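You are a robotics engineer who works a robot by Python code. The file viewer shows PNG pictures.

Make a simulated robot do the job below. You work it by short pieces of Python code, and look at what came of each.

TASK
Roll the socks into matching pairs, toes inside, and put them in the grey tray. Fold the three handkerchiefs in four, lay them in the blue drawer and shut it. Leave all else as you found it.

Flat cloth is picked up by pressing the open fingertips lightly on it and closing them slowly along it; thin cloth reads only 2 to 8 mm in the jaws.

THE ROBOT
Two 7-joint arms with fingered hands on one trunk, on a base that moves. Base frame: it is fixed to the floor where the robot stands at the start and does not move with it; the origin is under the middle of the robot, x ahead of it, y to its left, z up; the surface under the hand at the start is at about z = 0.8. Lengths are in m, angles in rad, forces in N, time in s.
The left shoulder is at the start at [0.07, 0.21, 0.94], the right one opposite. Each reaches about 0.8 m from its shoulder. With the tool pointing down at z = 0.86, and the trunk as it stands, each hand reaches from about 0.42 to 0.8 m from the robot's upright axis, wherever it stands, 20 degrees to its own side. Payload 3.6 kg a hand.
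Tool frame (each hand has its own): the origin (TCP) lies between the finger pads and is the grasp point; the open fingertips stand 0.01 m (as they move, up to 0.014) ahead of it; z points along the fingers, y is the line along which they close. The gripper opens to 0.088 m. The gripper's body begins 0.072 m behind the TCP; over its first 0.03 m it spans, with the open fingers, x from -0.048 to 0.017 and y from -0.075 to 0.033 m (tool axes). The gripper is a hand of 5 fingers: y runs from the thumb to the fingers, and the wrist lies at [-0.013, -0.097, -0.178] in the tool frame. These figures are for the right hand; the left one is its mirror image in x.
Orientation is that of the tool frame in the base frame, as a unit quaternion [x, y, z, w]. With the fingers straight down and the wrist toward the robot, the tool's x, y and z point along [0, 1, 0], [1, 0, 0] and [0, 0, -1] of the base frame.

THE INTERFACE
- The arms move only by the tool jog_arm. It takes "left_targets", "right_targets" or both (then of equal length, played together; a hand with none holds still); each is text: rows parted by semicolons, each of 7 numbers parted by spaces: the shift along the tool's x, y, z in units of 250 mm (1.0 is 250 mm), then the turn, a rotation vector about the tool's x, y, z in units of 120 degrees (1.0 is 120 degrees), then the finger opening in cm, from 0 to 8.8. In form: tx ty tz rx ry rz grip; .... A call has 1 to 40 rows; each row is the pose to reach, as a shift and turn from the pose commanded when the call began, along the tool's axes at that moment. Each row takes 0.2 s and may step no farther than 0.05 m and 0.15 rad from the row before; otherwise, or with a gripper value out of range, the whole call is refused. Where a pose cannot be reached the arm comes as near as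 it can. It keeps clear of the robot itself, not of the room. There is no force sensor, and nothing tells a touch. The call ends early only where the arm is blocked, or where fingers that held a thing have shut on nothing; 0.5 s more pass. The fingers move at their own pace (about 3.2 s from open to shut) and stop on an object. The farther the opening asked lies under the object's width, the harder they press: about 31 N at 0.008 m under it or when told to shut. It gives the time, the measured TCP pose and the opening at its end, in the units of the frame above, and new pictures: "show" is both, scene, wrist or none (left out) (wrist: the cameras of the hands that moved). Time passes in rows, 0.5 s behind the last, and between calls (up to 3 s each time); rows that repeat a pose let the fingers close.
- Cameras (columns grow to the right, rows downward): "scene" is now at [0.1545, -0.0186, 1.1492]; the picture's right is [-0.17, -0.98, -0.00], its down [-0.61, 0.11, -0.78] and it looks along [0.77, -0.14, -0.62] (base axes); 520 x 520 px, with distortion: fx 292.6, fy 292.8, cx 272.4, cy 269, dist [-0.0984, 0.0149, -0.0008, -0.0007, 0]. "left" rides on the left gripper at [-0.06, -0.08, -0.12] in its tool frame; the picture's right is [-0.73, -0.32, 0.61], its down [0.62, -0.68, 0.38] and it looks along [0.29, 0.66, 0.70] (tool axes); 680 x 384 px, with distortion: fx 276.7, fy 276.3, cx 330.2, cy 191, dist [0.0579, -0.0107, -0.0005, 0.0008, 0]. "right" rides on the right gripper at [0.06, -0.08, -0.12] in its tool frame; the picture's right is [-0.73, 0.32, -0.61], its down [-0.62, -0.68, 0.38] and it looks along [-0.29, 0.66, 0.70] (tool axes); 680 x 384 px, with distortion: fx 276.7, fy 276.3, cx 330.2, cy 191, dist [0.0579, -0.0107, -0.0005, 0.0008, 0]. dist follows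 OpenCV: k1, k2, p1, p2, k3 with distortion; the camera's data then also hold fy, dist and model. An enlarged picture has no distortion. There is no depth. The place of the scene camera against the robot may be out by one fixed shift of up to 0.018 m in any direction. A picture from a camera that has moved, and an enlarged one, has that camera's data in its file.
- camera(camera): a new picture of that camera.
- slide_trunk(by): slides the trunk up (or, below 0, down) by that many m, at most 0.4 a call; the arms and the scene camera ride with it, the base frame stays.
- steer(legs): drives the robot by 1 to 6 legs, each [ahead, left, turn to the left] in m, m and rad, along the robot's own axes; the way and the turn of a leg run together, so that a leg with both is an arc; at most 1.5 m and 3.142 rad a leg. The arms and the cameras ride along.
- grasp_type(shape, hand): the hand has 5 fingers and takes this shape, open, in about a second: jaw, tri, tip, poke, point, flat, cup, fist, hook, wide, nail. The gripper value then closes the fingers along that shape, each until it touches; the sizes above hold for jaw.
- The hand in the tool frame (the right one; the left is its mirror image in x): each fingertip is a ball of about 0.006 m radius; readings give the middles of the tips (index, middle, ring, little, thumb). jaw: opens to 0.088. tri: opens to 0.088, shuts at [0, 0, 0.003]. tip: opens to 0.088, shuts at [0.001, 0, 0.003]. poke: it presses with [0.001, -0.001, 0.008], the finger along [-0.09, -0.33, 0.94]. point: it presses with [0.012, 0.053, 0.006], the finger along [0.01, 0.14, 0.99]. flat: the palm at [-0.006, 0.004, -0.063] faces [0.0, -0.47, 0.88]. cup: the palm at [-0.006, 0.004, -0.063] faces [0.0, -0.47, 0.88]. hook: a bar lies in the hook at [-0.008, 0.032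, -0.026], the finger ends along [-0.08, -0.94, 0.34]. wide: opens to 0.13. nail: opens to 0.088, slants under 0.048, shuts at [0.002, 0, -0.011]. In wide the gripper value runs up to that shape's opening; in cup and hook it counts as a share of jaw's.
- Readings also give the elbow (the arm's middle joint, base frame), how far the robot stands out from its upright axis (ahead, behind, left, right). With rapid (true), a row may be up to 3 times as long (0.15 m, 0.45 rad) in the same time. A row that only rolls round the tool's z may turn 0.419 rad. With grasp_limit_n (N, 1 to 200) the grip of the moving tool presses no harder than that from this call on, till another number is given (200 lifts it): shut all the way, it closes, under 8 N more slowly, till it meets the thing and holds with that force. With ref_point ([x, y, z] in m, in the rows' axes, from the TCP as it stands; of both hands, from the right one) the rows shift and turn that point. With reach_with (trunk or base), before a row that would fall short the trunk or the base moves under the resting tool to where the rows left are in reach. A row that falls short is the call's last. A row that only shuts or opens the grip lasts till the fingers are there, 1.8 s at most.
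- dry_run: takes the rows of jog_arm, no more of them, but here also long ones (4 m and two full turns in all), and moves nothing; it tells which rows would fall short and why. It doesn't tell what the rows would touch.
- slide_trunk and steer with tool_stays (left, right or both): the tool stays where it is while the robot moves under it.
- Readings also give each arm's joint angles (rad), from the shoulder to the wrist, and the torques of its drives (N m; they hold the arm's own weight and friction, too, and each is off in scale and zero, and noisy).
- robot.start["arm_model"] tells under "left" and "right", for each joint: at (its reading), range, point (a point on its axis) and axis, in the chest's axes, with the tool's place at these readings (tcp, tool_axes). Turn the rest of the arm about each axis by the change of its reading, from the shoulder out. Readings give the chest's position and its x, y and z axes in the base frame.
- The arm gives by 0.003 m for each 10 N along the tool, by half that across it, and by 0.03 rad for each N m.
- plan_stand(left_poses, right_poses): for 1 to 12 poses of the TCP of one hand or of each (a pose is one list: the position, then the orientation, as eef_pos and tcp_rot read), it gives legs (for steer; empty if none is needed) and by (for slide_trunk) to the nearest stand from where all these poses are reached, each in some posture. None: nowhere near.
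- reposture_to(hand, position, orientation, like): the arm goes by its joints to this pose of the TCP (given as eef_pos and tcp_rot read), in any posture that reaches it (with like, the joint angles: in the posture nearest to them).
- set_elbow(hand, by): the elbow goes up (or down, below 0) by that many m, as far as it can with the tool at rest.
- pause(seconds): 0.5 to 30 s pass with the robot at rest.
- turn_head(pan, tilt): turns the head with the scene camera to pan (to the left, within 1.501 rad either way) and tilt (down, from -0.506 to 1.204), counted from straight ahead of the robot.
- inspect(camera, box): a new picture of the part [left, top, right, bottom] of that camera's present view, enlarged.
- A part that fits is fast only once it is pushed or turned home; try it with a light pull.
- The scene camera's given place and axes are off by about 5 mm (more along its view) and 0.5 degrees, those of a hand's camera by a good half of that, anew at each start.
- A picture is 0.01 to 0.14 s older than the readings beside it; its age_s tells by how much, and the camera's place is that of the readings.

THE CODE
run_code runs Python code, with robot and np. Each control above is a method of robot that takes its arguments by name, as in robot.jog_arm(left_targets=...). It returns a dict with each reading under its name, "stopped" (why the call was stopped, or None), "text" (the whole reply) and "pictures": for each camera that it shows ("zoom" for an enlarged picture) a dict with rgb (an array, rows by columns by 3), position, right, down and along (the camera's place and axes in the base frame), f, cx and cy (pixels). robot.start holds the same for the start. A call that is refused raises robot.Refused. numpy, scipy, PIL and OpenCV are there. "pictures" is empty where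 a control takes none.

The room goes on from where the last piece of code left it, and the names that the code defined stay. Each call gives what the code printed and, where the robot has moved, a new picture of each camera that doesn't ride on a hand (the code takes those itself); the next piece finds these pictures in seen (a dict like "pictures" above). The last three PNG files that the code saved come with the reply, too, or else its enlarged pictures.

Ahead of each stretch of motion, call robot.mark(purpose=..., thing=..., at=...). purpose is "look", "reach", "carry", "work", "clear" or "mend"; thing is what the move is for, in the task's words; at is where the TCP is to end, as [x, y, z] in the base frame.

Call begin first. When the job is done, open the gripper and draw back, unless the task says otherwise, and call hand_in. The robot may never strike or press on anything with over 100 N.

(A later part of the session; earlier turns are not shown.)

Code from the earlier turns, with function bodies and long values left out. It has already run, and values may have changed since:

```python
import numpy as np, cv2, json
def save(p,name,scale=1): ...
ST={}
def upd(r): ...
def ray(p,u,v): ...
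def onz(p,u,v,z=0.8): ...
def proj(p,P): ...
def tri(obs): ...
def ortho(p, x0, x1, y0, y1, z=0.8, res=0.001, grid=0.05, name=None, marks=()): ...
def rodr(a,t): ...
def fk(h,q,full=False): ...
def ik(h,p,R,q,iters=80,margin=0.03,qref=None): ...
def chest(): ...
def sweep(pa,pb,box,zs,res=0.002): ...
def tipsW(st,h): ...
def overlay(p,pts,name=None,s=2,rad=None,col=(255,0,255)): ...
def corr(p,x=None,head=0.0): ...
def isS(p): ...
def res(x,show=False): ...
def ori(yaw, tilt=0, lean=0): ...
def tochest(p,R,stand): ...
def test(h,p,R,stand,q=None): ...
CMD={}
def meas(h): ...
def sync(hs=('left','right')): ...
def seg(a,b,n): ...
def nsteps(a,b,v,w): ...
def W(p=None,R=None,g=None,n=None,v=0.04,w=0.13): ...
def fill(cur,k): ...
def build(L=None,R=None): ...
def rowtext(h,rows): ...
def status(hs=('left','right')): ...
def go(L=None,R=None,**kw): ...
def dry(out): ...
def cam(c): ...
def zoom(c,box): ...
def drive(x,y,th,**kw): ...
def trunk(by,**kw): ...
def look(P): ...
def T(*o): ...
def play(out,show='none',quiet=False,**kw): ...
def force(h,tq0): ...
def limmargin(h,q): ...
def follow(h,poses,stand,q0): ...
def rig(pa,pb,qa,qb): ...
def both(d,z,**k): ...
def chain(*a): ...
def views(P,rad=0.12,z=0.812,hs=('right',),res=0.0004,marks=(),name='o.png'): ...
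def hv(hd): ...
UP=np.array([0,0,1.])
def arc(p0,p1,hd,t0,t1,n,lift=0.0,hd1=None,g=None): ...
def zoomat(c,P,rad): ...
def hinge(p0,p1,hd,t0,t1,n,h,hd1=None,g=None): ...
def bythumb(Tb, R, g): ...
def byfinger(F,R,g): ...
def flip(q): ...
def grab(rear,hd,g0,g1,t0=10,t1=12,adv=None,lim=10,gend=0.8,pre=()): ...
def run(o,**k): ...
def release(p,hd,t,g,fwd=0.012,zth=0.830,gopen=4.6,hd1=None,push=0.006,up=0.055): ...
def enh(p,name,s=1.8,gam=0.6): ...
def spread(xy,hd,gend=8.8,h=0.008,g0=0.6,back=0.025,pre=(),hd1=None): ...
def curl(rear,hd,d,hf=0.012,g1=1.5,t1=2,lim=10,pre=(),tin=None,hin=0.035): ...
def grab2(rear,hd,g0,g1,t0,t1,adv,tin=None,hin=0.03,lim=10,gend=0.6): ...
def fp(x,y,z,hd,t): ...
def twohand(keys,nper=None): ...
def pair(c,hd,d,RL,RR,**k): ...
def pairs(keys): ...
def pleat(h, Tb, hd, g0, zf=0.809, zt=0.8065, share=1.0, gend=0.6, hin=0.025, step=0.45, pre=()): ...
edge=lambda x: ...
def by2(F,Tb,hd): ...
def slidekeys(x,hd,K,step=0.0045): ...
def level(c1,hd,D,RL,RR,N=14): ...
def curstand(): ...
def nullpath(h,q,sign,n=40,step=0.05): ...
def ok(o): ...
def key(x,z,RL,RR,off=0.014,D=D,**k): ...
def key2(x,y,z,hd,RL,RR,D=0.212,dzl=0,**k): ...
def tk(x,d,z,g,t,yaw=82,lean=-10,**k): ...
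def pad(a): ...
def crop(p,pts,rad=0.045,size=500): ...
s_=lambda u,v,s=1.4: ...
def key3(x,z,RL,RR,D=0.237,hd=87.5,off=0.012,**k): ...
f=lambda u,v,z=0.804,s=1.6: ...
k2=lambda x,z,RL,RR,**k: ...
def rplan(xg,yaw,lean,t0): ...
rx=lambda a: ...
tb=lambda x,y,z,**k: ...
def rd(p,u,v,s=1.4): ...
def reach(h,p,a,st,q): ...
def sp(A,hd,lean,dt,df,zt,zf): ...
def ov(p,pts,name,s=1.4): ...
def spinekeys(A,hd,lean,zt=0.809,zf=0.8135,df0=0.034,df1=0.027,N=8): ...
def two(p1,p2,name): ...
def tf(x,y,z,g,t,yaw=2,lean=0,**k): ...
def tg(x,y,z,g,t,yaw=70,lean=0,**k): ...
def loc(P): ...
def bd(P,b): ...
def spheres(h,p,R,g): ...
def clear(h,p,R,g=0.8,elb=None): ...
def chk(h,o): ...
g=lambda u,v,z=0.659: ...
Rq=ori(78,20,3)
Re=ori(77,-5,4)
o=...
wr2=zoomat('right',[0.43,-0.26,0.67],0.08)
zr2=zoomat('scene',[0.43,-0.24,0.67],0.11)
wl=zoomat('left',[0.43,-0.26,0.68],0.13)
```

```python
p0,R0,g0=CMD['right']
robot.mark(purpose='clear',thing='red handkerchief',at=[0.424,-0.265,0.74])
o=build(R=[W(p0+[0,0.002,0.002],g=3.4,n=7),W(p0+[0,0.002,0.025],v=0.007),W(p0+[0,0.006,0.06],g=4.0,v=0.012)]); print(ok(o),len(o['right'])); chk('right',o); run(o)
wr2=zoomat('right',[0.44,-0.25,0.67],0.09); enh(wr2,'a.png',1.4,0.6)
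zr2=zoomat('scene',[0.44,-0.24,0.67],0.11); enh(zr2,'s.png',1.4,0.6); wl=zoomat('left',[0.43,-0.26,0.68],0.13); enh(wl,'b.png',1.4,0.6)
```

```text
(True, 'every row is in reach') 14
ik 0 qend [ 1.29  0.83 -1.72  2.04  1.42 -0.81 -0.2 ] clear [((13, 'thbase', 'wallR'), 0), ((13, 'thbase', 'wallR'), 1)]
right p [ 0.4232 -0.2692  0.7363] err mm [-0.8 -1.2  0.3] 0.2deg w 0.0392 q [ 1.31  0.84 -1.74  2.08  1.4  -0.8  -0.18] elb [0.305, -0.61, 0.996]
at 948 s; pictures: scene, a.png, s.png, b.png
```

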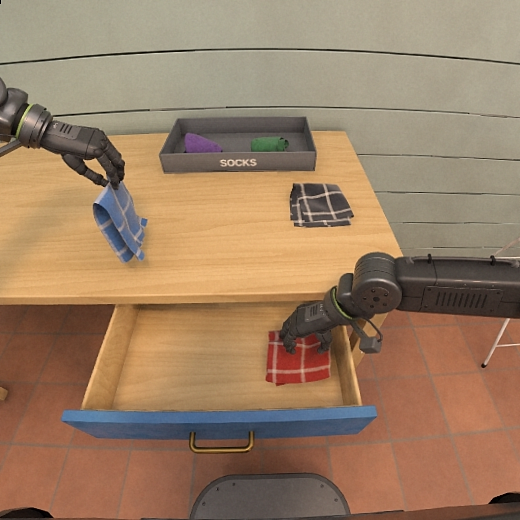

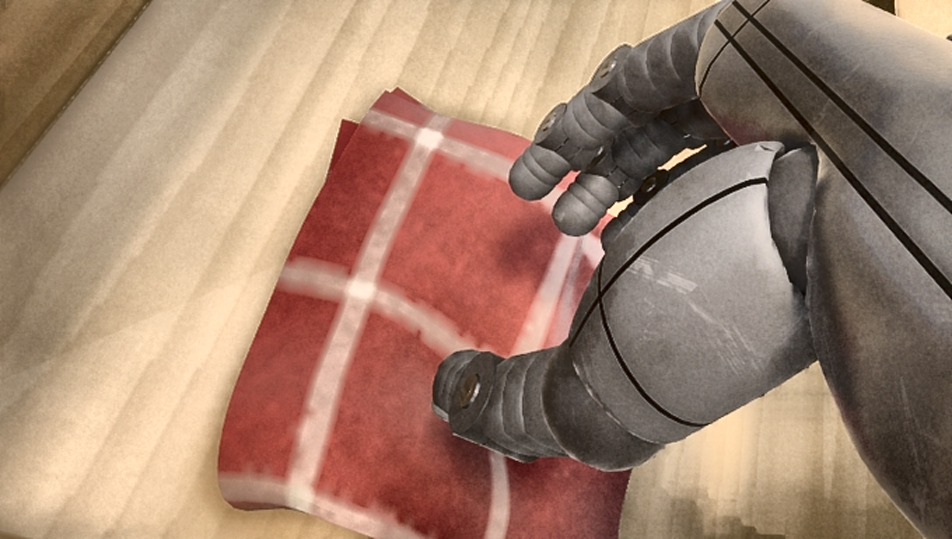

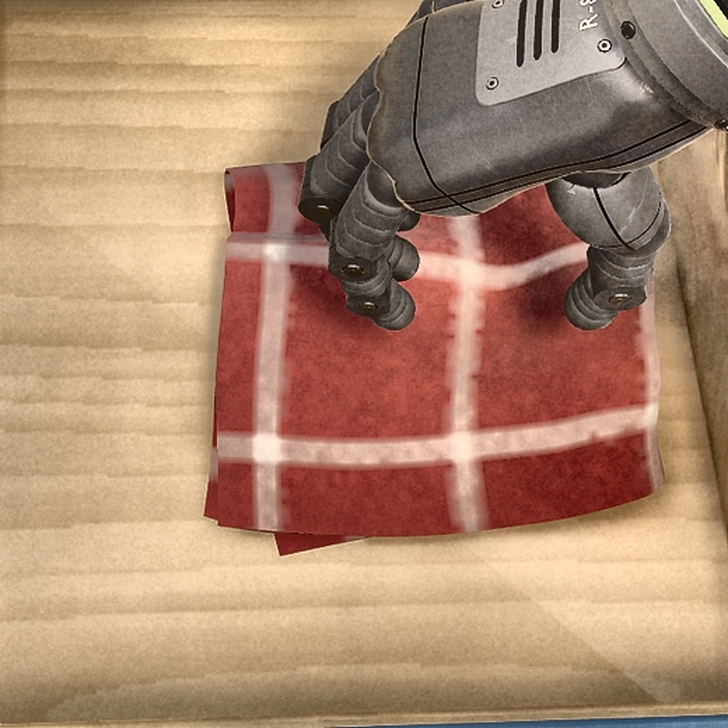

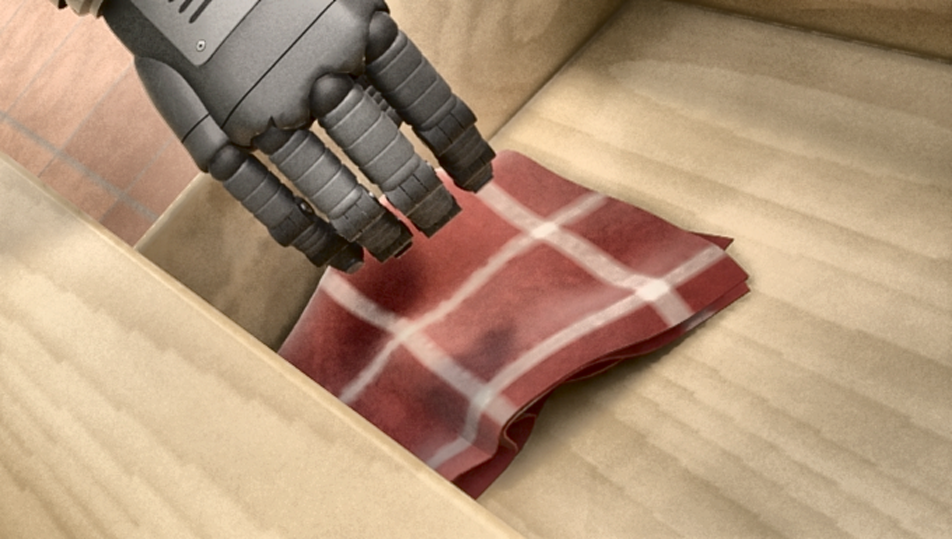

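```python
for x_,y_,a in [(0.445,0.055,(-85,-3,5)),(0.445,0.052,(-88,0,8)),(0.45,0.05,(-90,0,10)),(0.445,0.058,(-85,-6,5))]:
    print(x_,y_,a,clear('left',[x_,y_,0.674],ori(*a)))
zk=zoomat('scene',[0.765,-0.35,0.81],0.11); enh(zk,'s.png',1.4,0.6)
Rl=ori(-86,18,6)
Lk=[W([0.52,-0.02,0.975],ori(-88,14,8),v=0.02),W([0.44,-0.085,0.93],Rl,v=0.02),W([0.435,-0.095,0.85],v=0.016),W([0.435,-0.09,0.80],v=0.012)]
Rk=[W([0.43,-0.28,0.85],ori(78,0,0),v=0.02),W([0.52,-0.36,0.885],ori(80,5,-12),v=0.025),W([0.68,-0.40,0.88],ori(80,8,-24),v=0.025),W([0.755,-0.41,0.86],ori(80,8,-28),g=4.4,v=0.02)]
o=build(L=Lk,R=Rk); print(ok(o),len(o['left'])); chk('left',o); chk('right',o)
print('min hand gap',min(np.linalg.norm(a[0]-b[0]) for a,b in zip(o['left'],o['right'])))
```

```text
0.445 0.055 (-85, -3, 5) [(2, 'thbase', 'wallL'), (5, 'palm', 'wallL')]
0.445 0.052 (-88, 0, 8) [(1, 'thbase', 'wallL'), (4, 'palm', 'wallL')]
0.45 0.05 (-90, 0, 10) [(3, 'thbase', 'wallL'), (6, 'palm', 'wallL')]
0.445 0.058 (-85, -6, 5) [(2, 'thbase', 'wallL'), (7, 'palm', 'wallL')]
(True, 'every row is in reach') 26
ik 0 qend [ 1.3   1.2  -1.71  2.23  1.77 -0.43 -0.75] clear [((63, 'little', 'table'), 25), ((70, 'little', 'table'), 24)]
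ik 0 qend [ 1.39  0.49 -1.31  0.7   2.07 -0.97 -1.65] clear [((29, 'little', 'table'), 1), ((30, 'little', 'table'), 0)]
min hand gap 0.28032223521432537
at 948 s; pictures: scene, s.png
```

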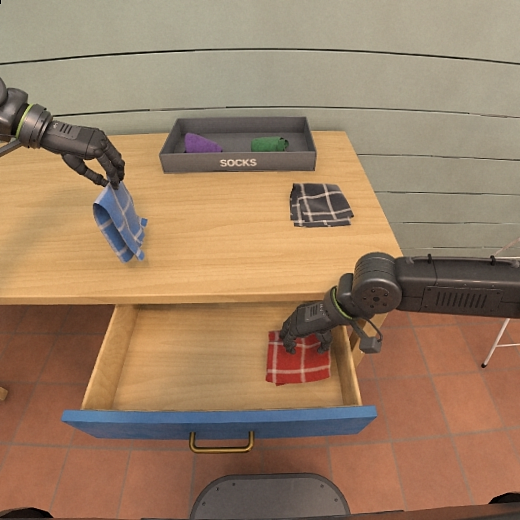

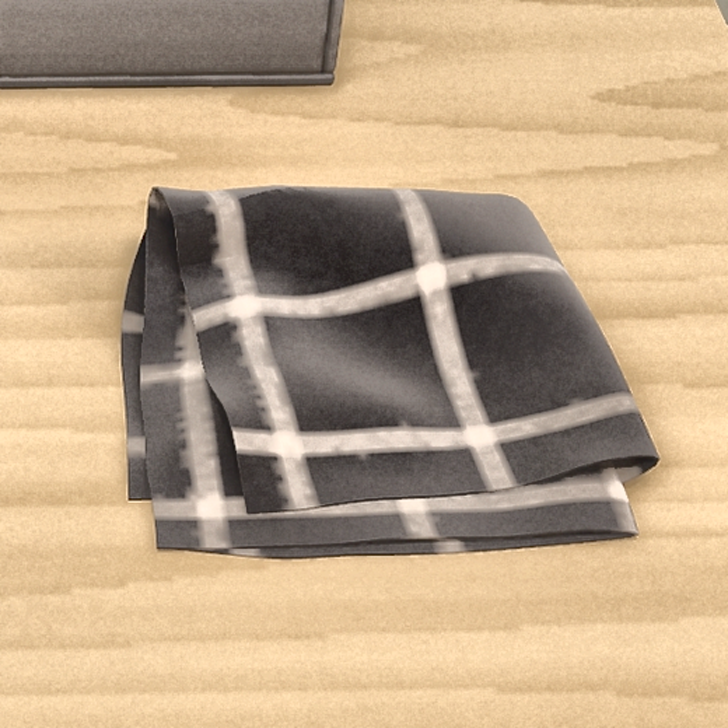

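```python
robot.mark(purpose='carry',thing='blue handkerchief',at=[0.445,0.048,0.674])
run(o)
print(clear('left',CMD['left'][0],CMD['left'][1],0.8,ST['left_elbow']))
wr=zoomat('right',[0.765,-0.41,0.812],0.075); enh(wr,'a.png',1.4,0.6)
zl=zoomat('scene',[0.44,-0.09,0.72],0.13); enh(zl,'s.png',1.4,0.6); wl=cam('left'); enh(wl,'b.png',1.4,0.6)
```

```text
left p [ 0.4346 -0.0907  0.7995] err mm [-0.4 -0.7 -0.5] 0.1deg w 0.0044 q [ 1.31  1.21 -1.73  2.25  1.74 -0.42 -0.73] elb [0.278, 0.301, 1.02]
right p [ 0.7549 -0.4104  0.859 ] err mm [-0.1 -0.4 -1. ] 0.2deg w 0.0429 q [ 1.38  0.53 -1.29  0.79  2.04 -0.95 -1.6 ] elb [0.368, -0.536, 1.013]
[(63, 'little', 'table'), (81, 'palm', 'table')]
at 955 s; pictures: scene, a.png, s.png, b.png
```

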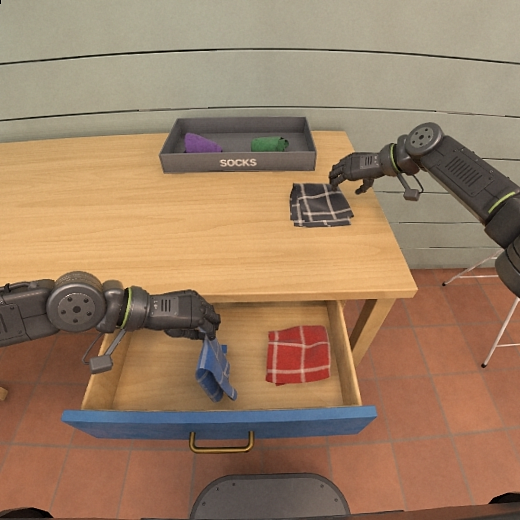

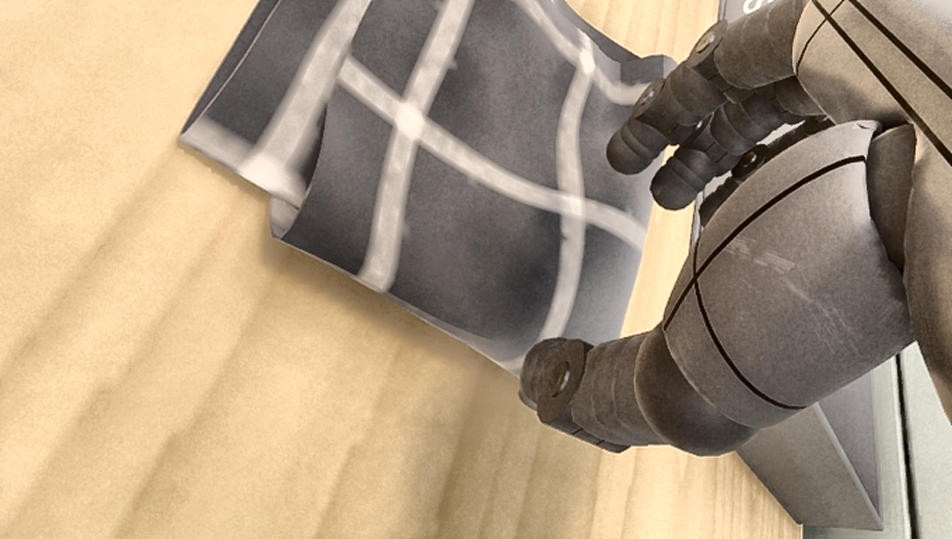

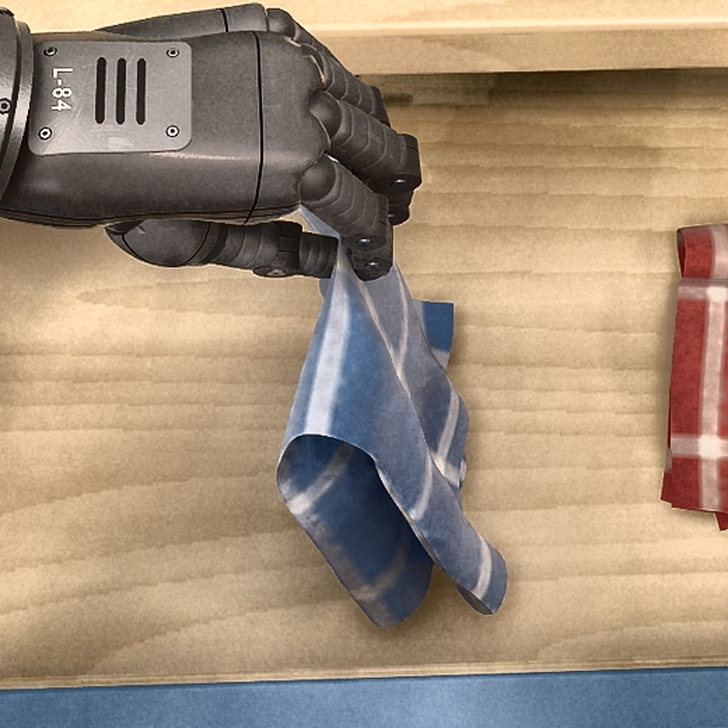

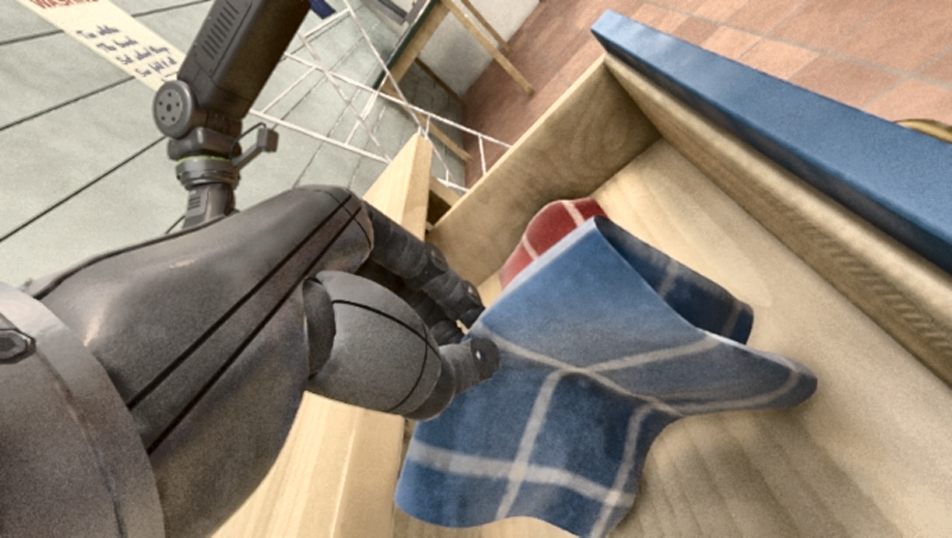

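```python
Lk=[W([0.437,-0.072,0.783],Rl,v=0.008),W([0.44,-0.035,0.763],v=0.009),W([0.443,0.0,0.732],ori(-86,12,6),v=0.009),W([0.446,0.028,0.697],ori(-86,3,6),v=0.008),W([0.447,0.046,0.675],ori(-86,-3,6),v=0.006)]
o=build(L=Lk); print(ok(o),len(o['left'])); chk('left',o); run(o)
print(clear('left',CMD['left'][0],CMD['left'][1],0.8,ST['left_elbow']))
zl=zoomat('scene',[0.44,0.0,0.67],0.12); enh(zl,'s.png',1.4,0.6); wl=cam('left'); enh(wl,'b.png',1.4,0.6)
```

```text
(True, 'every row is in reach') 26
ik 0 qend [ 1.18  1.26 -1.8   1.96  1.68 -0.58 -1.  ] clear [((11, 'thbase', 'wallL'), 25), ((13, 'thbase', 'wallL'), 24)]
left p [0.4467 0.0453 0.675 ] err mm [-0.3 -0.7  0. ] 0.2deg w 0.0044 q [ 1.17  1.27 -1.8   1.99  1.66 -0.57 -0.99] elb [0.255, 0.311, 1.008]
[(10, 'thbase', 'wallL'), (12, 'flange', 'wallL')]
at 961 s; pictures: scene, s.png, b.png
```

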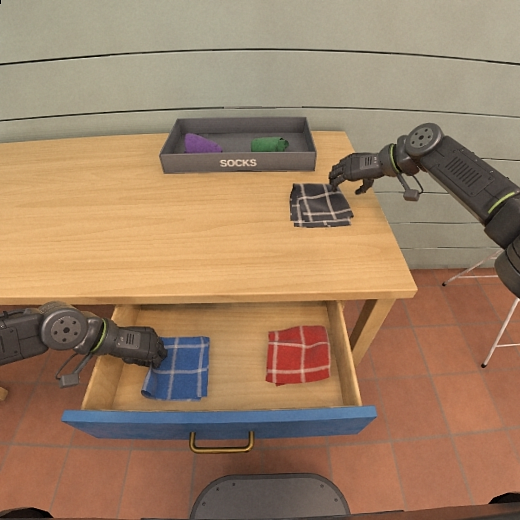

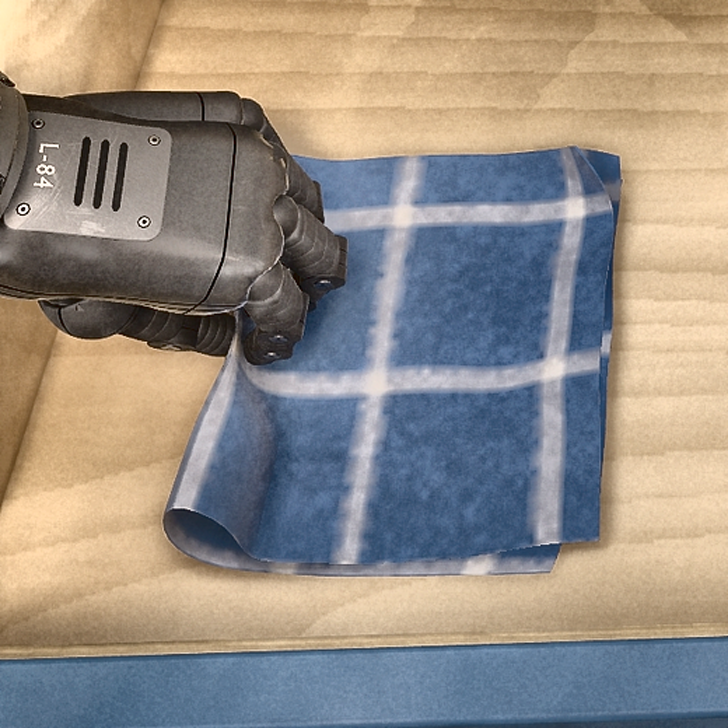

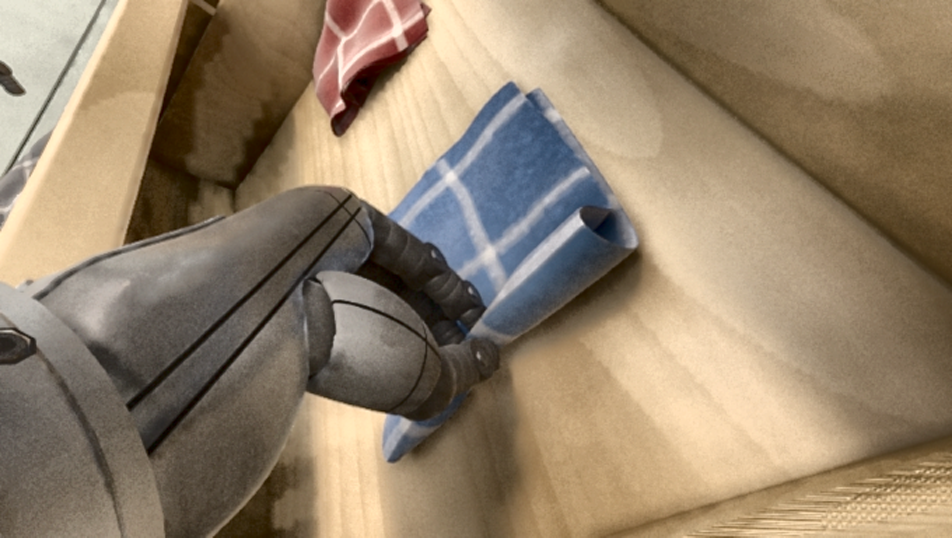

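```python
Re=ori(-86,-19,6); pe=np.array([0.448,0.065,0.675])
print(clear('left',pe,Re,0.8),clear('left',pe,Re,3.0))
Lk=[W(pe,Re,v=0.005,w=0.07)]
o=build(L=Lk); print(ok(o),len(o['left'])); chk('left',o); run(o)
robot.mark(purpose='clear',thing='blue handkerchief',at=[0.44,0.08,0.88])
Lk=[W(pe+[0,-0.001,0.006],ori(-86,-15,6),g=3.0,n=6),W(pe+[0,-0.008,0.03],v=0.007),W(pe+[-0.005,-0.015,0.10],ori(-84,-3,6),g=3.5,v=0.016),W([0.43,0.09,0.88],ori(-75,12,4),v=0.022)]
o=build(L=Lk); print(ok(o),len(o['left'])); chk('left',o); run(o)
zl=zoomat('scene',[0.44,-0.11,0.67],0.24); enh(zl,'s.png',1.8,0.6)
print('near outer'); T((wr,271,236,1.4),(zk,659,462,1.4)); print('b1'); T((wr,380,288,1.4),(zk,636,403,1.4)); print('cross b1'); T((wr,410,122,1.4),(zk,480,436,1.4)); print('cross b2'); T((wr,571,203,1.4),(zk,431,275,1.4)); print('b2 spine'); T((wr,550,335,1.4),(zk,560,266,1.4)); print('inner'); T((wr,180,140,1.4),(zk,637,533,1.4))
print('silh',[np.round(onz(wr,*s_(u_,v_),0.809),4) for u_,v_ in [(275,240),(385,295),(450,335),(518,375)]])
```

```text
[(8, 'thbase', 'wallL'), (20, 'palm', 'wallL')] [(7, 'thbase', 'wallL'), (20, 'palm', 'wallL')]
(True, 'every row is in reach') 4
ik 0 qend [ 1.26  1.19 -1.85  2.01  1.31 -0.81 -0.62] clear [((9, 'thbase', 'wallL'), 1), ((9, 'thbase', 'wallL'), 2)]
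left p [0.4473 0.064  0.6746] err mm [-0.7 -1.  -0.4] 0.4deg w 0.0044 q [ 1.24  1.21 -1.83  2.04  1.29 -0.81 -0.62] elb [0.274, 0.301, 1.009]
(True, 'every row is in reach') 21
ik 0 qend [ 1.47  1.71 -1.58  2.19  2.2  -0.88 -1.06] clear [((4, 'thbase', 'wallL'), 5), ((5, 'thbase', 'wallL'), 3)]
left p [0.4297 0.0898 0.8797] err mm [-0.3 -0.2 -0.3] 0.3deg w 0.034 q [ 1.41  1.74 -1.52  2.21  2.22 -0.87 -1.08] elb [0.129, 0.341, 1.065]
near outer
[ 0.7125 -0.4268  0.8096] [3. 3.]
b1
[ 0.7387 -0.4259  0.8122] [1.5 1.5]
cross b1
[ 0.7365 -0.3805  0.8041] [2.2 2.2]
cross b2
[ 0.7913 -0.3747  0.8223] [2.3 2.3]
b2 spine
[ 0.7945 -0.4153  0.8219] [1.6 1.6]
inner
[ 0.6925 -0.4169  0.8011] [3. 3.]
silh [array([ 0.7107, -0.4287,  0.809 ]), array([ 0.7417, -0.426 ,  0.809 ]), array([ 0.7666, -0.4255,  0.809 ]), array([ 0.7995, -0.4243,  0.809 ])]
at 967 s; pictures: scene, s.png
```

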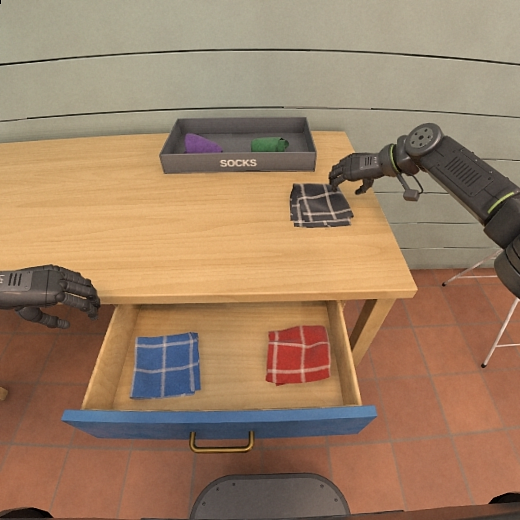

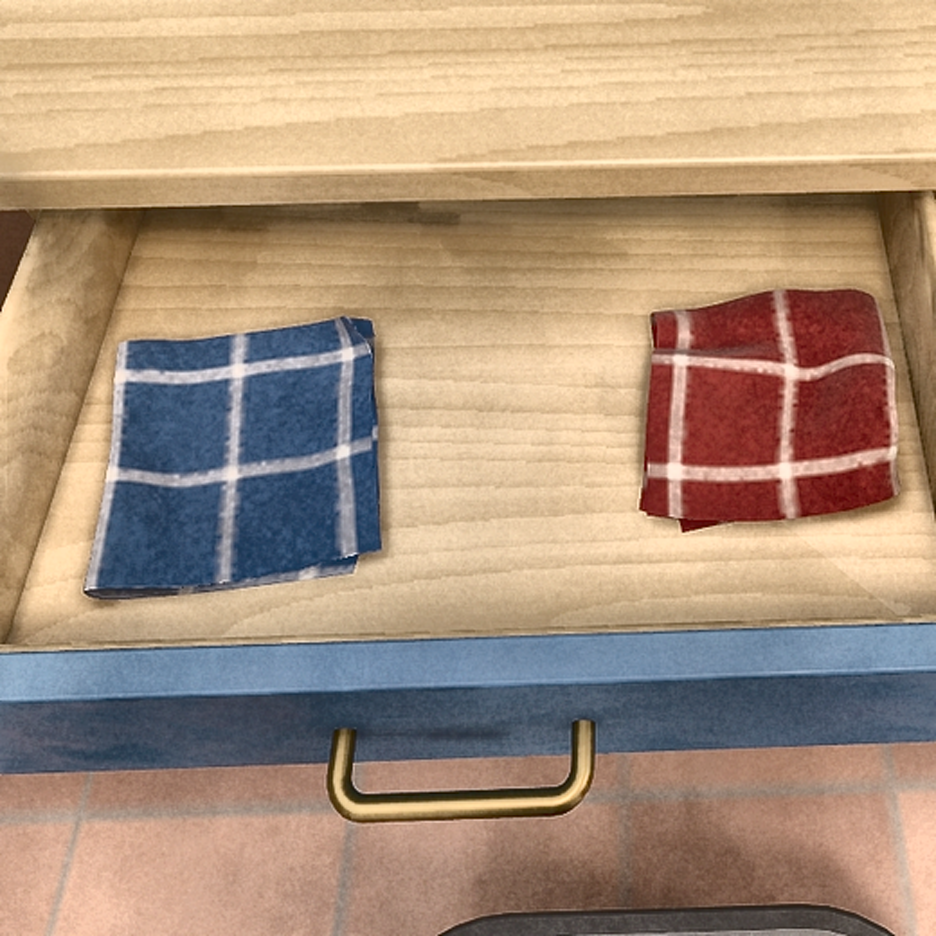

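```python
AK=[0.774,-0.4245]
robot.mark(purpose='reach',thing='black handkerchief',at=[0.776,-0.405,0.815])
for hK,lK in [(86,-24),(86,-28),(83,-28),(80,-28),(80,-32)]:
    o=build(R=spinekeys(AK,hK,lK,zt=0.8088,zf=0.8158,df0=0.038,df1=0.030)); r_=ok(o); print(hK,lK,r_[0])
    if r_[0]: break
o1={'right':o['right'][:-11]}; o2={'right':o['right'][-11:]}
run(o1,grasp_limit_n=12); print(np.round(tipsW(ST,'right'),4))
wr=zoomat('right',[0.77,-0.41,0.812],0.06); enh(wr,'a.png',1.4,0.6)
zk2=zoomat('scene',[0.765,-0.38,0.81],0.09); enh(zk2,'s.png',1.4,0.6)
```

```text
86 -24 False
86 -28 False
83 -28 False
80 -28 False
80 -32 True
right p [ 0.7744 -0.4152  0.8134] err mm [ 0.  -0.5 -1. ] 0.3deg w 0.0429 q [ 1.31  0.41 -1.22  0.56  2.04 -0.91 -1.82] elb [0.38, -0.503, 0.993]
[[ 0.7766 -0.3878  0.8119]
 [ 0.7896 -0.3897  0.8198]
 [ 0.7981 -0.3928  0.8292]
 [ 0.8031 -0.3938  0.8444]
 [ 0.7707 -0.4425  0.8084]]
at 968 s; pictures: scene, a.png, s.png
```

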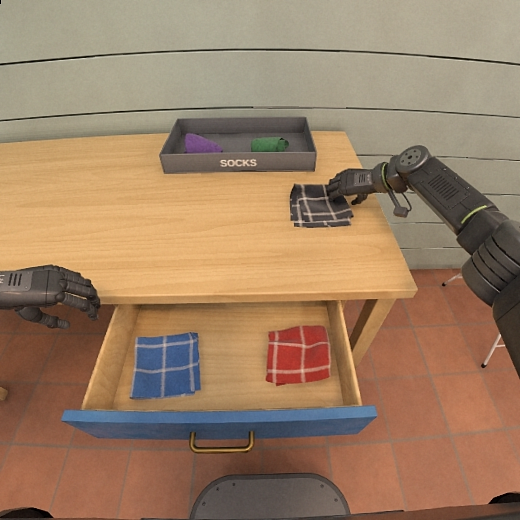

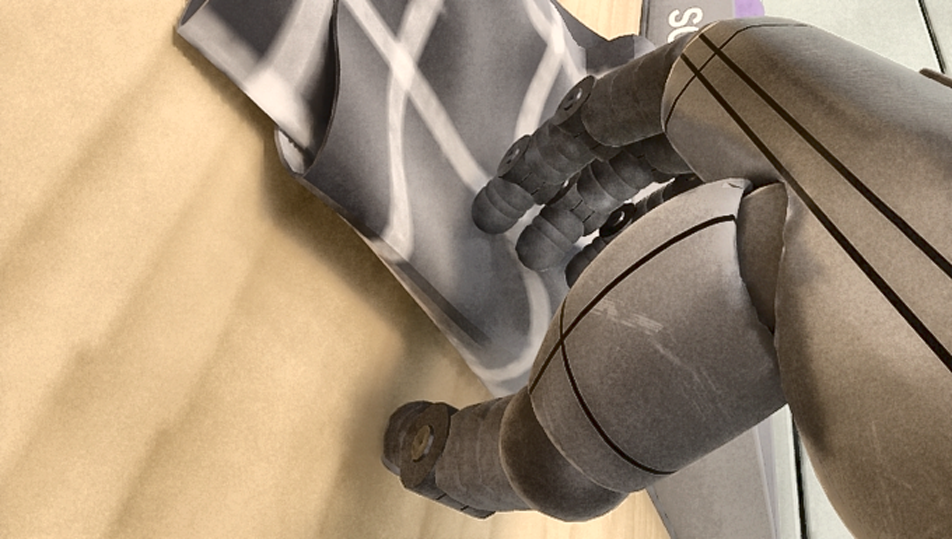

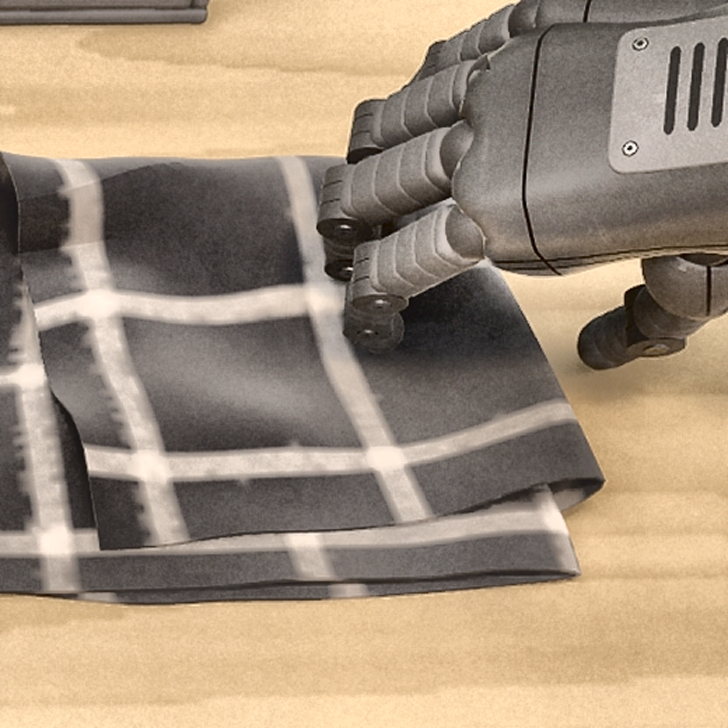

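```python
run(o2,grasp_limit_n=12); print(np.round(tipsW(ST,'right'),4))
wr=zoomat('right',[0.77,-0.40,0.812],0.07); enh(wr,'a.png',1.4,0.6)
zk2=zoomat('scene',[0.765,-0.36,0.81],0.10); enh(zk2,'s.png',1.4,0.6)
```

```text
right p [ 0.7757 -0.4057  0.8132] err mm [-0.3 -0.4 -1.1] 0.2deg w 0.0063 q [ 1.24  0.37 -1.05  0.43  2.18 -0.97 -1.99] elb [0.381, -0.492, 0.979]
[[ 0.775  -0.398   0.8102]
 [ 0.7861 -0.3992  0.8185]
 [ 0.7955 -0.4083  0.8267]
 [ 0.8008 -0.413   0.8418]
 [ 0.7749 -0.4104  0.8104]]
at 971 s; pictures: scene, a.png, s.png
```

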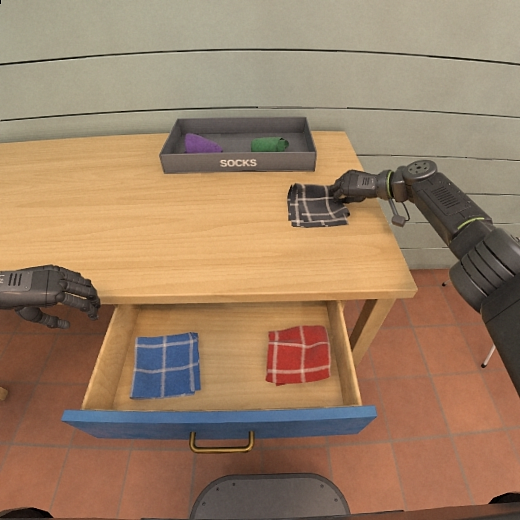

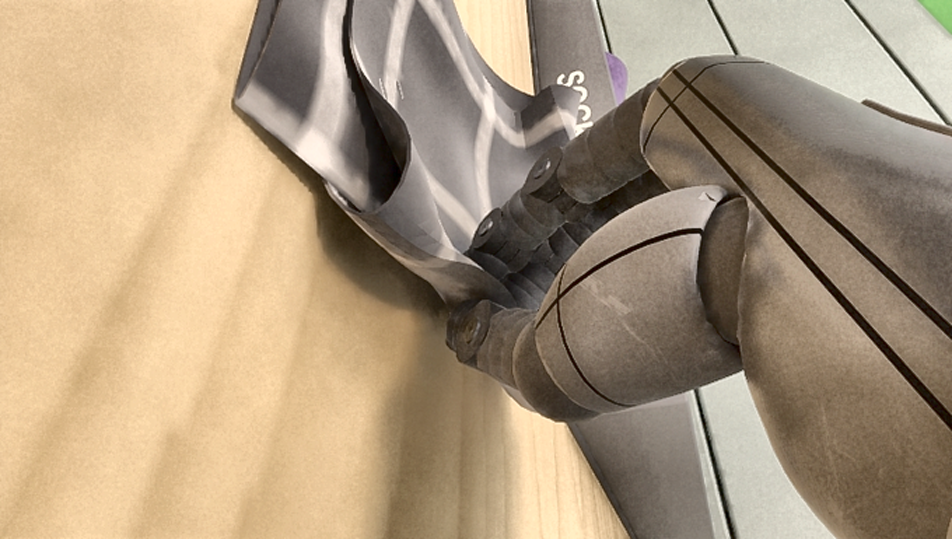

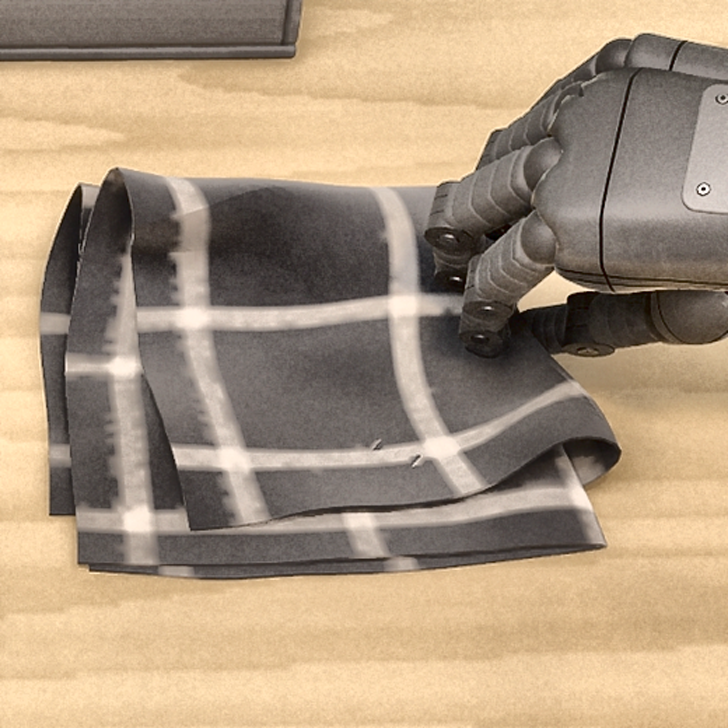

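```python
p0,R0,g0=CMD['right']
robot.mark(purpose='carry',thing='black handkerchief',at=[0.43,-0.18,0.675])
o=build(R=[W(p0+[-0.004,0.006,0.035],ori(80,16,-32),v=0.006)]); print(ok(o)); run(o)
wr=zoomat('right',[0.765,-0.39,0.825],0.08); enh(wr,'a.png',1.4,0.6)
zk2=zoomat('scene',[0.765,-0.36,0.82],0.10); enh(zk2,'s.png',1.4,0.6)
```

```text
(True, 'every row is in reach')
right p [ 0.7716 -0.3989  0.8485] err mm [-0.4  0.4 -0.8] 0.3deg w 0.0019 q [ 1.3   0.48 -1.18  0.69  2.15 -0.89 -1.78] elb [0.371, -0.522, 0.992]
at 973 s; pictures: scene, a.png, s.png
```

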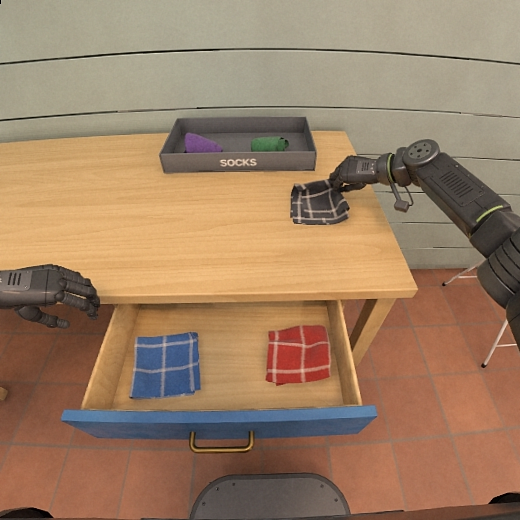

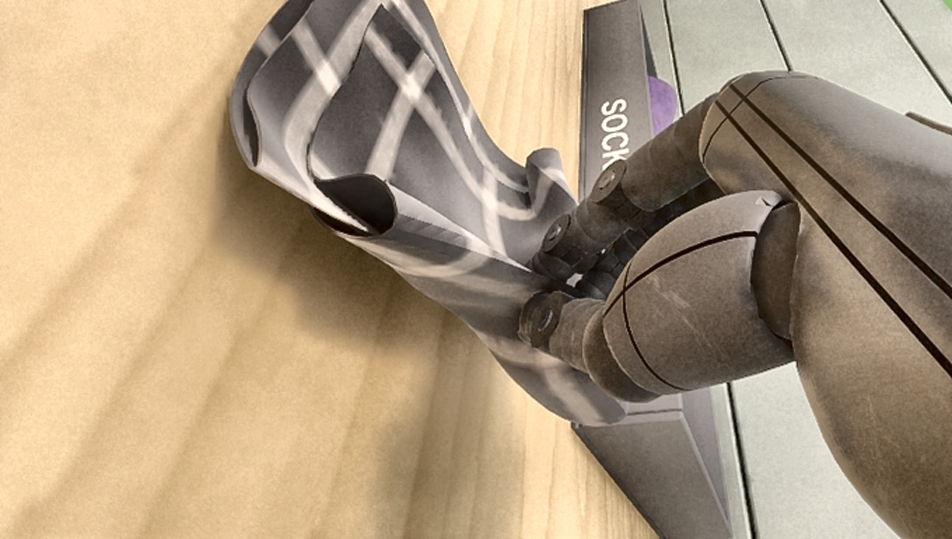

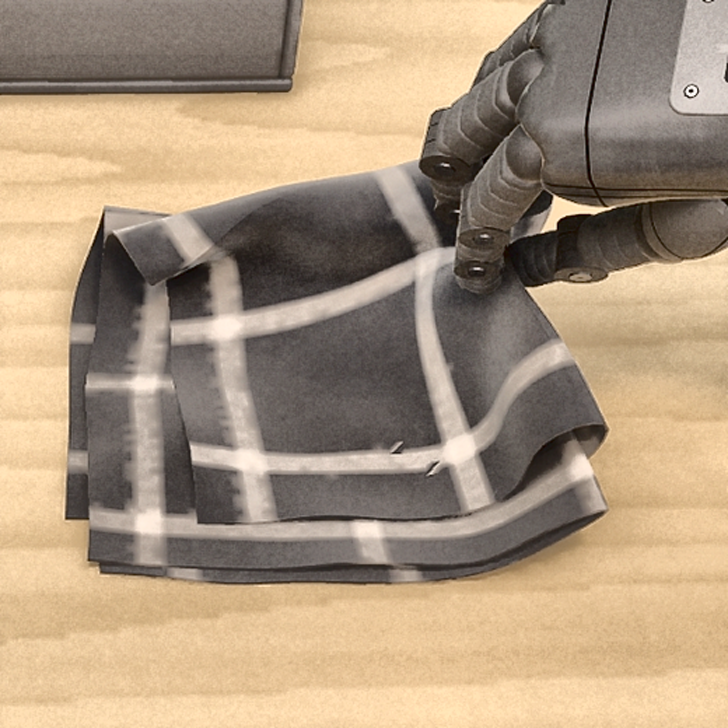

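```python
P0=np.array(ST['right_eef_pos'])
wr=zoomat('right',P0,0.03); enh(wr,'a.png',1.4,0.5)
zk2=zoomat('scene',P0,0.04); enh(zk2,'s.png',1.4,0.5)
wl=zoomat('left',P0,0.08); enh(wl,'b.png',1.4,0.5); print(ST['right_fingertips'])
```

```text
[[0.0054, 0.0073, 0.0039], [-0.0106, 0.0071, 0.0033], [-0.0229, 0.0012, 0.0008], [-0.0362, 0.0047, -0.0093], [0.0012, -0.0046, 0.0012]]
at 973 s; pictures: a.png, s.png, b.png
```

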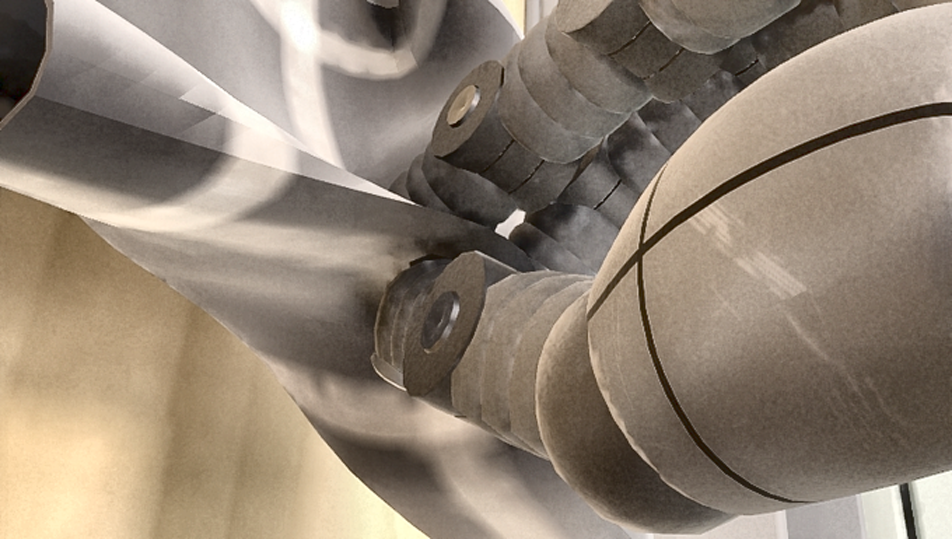

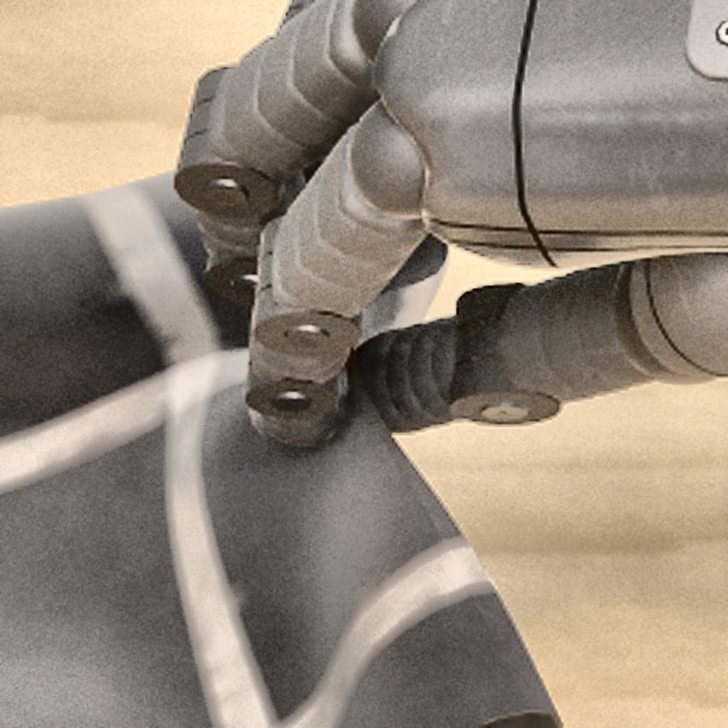

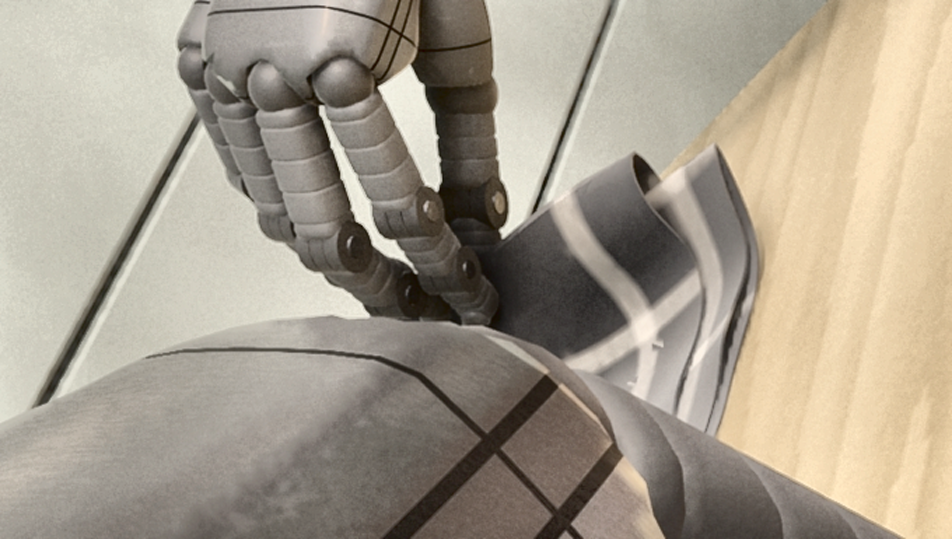

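```python
o=build(R=[W([0.755,-0.375,0.89],ori(80,15,-31),v=0.009),W([0.735,-0.345,0.93],ori(80,12,-29),v=0.010),W([0.70,-0.31,0.96],ori(79,10,-26),v=0.012)]); print(ok(o),len(o['right'])); run(o)
P0=np.array(ST['right_eef_pos'])
wr=cam('right'); enh(wr,'a.png',1.4,0.6)
zk2=zoomat('scene',P0-0.06*UP,0.12); enh(zk2,'s.png',1.4,0.6); wl=zoomat('left',P0-0.06*UP,0.13); enh(wl,'b.png',1.4,0.6); print(ST['right_fingertips'])
```

```text
(True, 'every row is in reach') 17
right p [ 0.6995 -0.3099  0.9591] err mm [-0.5  0.1 -0.9] 0.3deg w 0.0004 q [ 1.59  0.64 -1.45  1.32  1.89 -0.83 -1.  ] elb [0.355, -0.563, 1.069]
[[0.0066, 0.0066, 0.0039], [-0.0097, 0.0059, 0.0025], [-0.0236, 0.0009, 0.0003], [-0.0348, 0.001, -0.0102], [0.0008, -0.0031, 0.0018]]
at 978 s; pictures: scene, a.png, s.png, b.png
```

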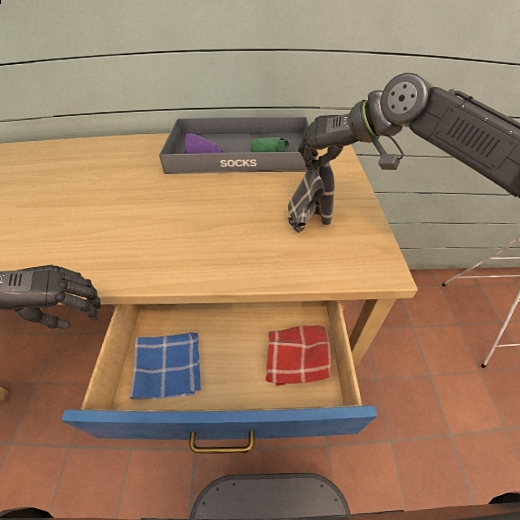

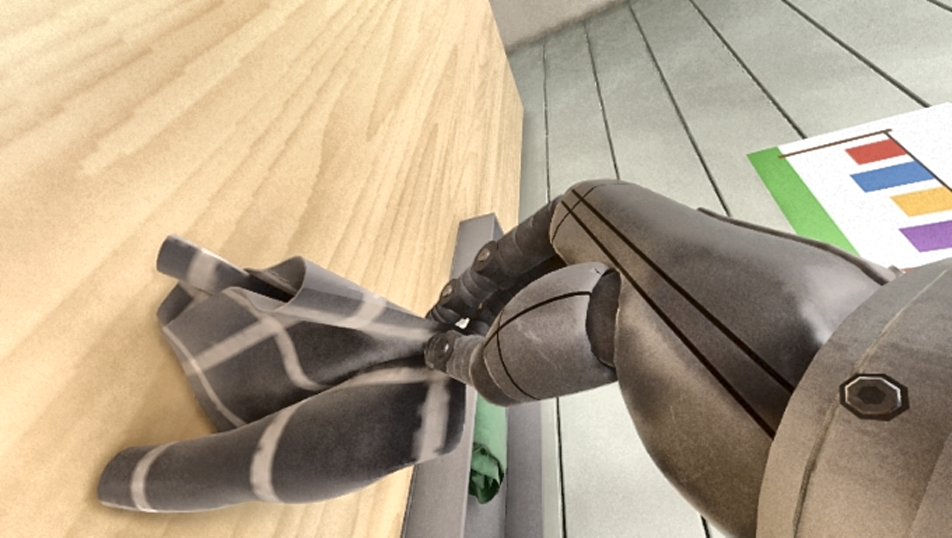

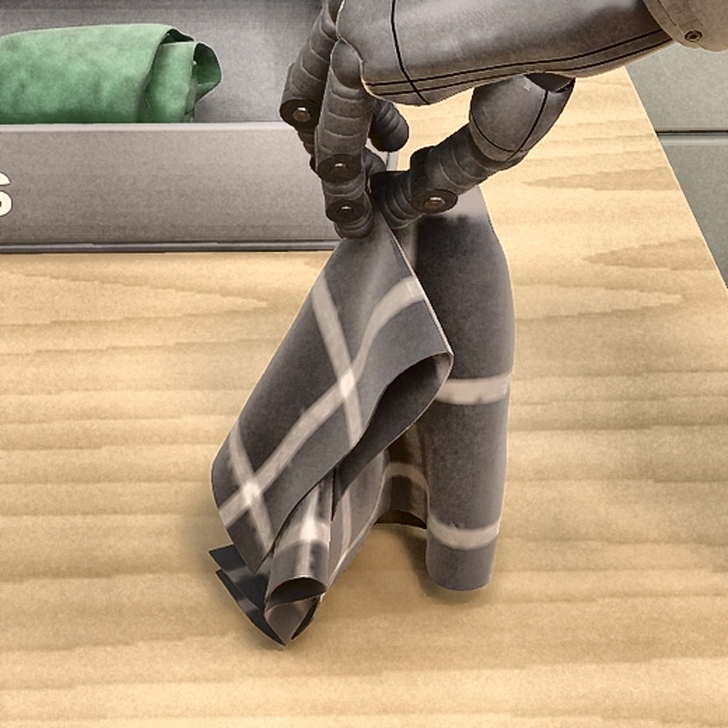

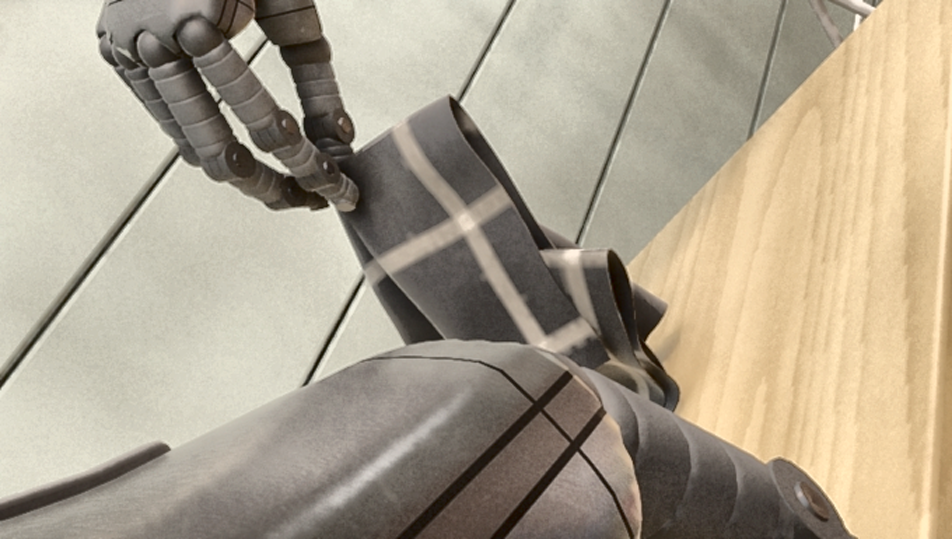

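```python
print('TCP',P0)
print('outer spine near'); T((zk2,452,357,1.4),(wr,302,257,1.4),(wl,452,96,1.4))
print('inner spine near'); T((zk2,322,582,1.4),(wr,168,236,1.4),(wl,615,251,1.4))
print('tube end lower'); T((zk2,460,590,1.4),(wr,100,490,1.4))
print('lower near corner'); T((zk2,285,645,1.4),(wr,157,315,1.4))
print('spine far'); T((zk2,470,175,1.4),(wr,455,448,1.4))
print('top cross b1s5'); T((zk2,250,493,1.4),(wl,545,347,1.4))
print('top cross b1s4'); T((zk2,346,384,1.4),(wl,466,221,1.4))
print('inner corners',np.round(onz(zk2,*s_(210,551),0.805),4),np.round(onz(zk2,*s_(217,571),0.805),4))
```

```text
TCP [ 0.6995 -0.3099  0.9591]
outer spine near
[ 0.6362 -0.3169  0.9454] [2.5 2.9 3.1]
inner spine near
[ 0.6324 -0.2876  0.8675] [1.2 2.  1.4]
tube end lower
[ 0.6927 -0.3597  0.8059] [5.6 5.6]
lower near corner
[ 0.6701 -0.2888  0.8063] [2.8 2.8]
spine far
[ 0.7249 -0.3434  0.9526] [0.8 0.8]
top cross b1s5
[ 0.6838 -0.2727  0.8656] [0. 0.]
top cross b1s4
[ 0.6712 -0.2976  0.9157] [0.5 0.5]
inner corners [ 0.7294 -0.2678  0.805 ] [ 0.7176 -0.2689  0.805 ]
at 978 s; pictures: none, as the robot has not moved
```

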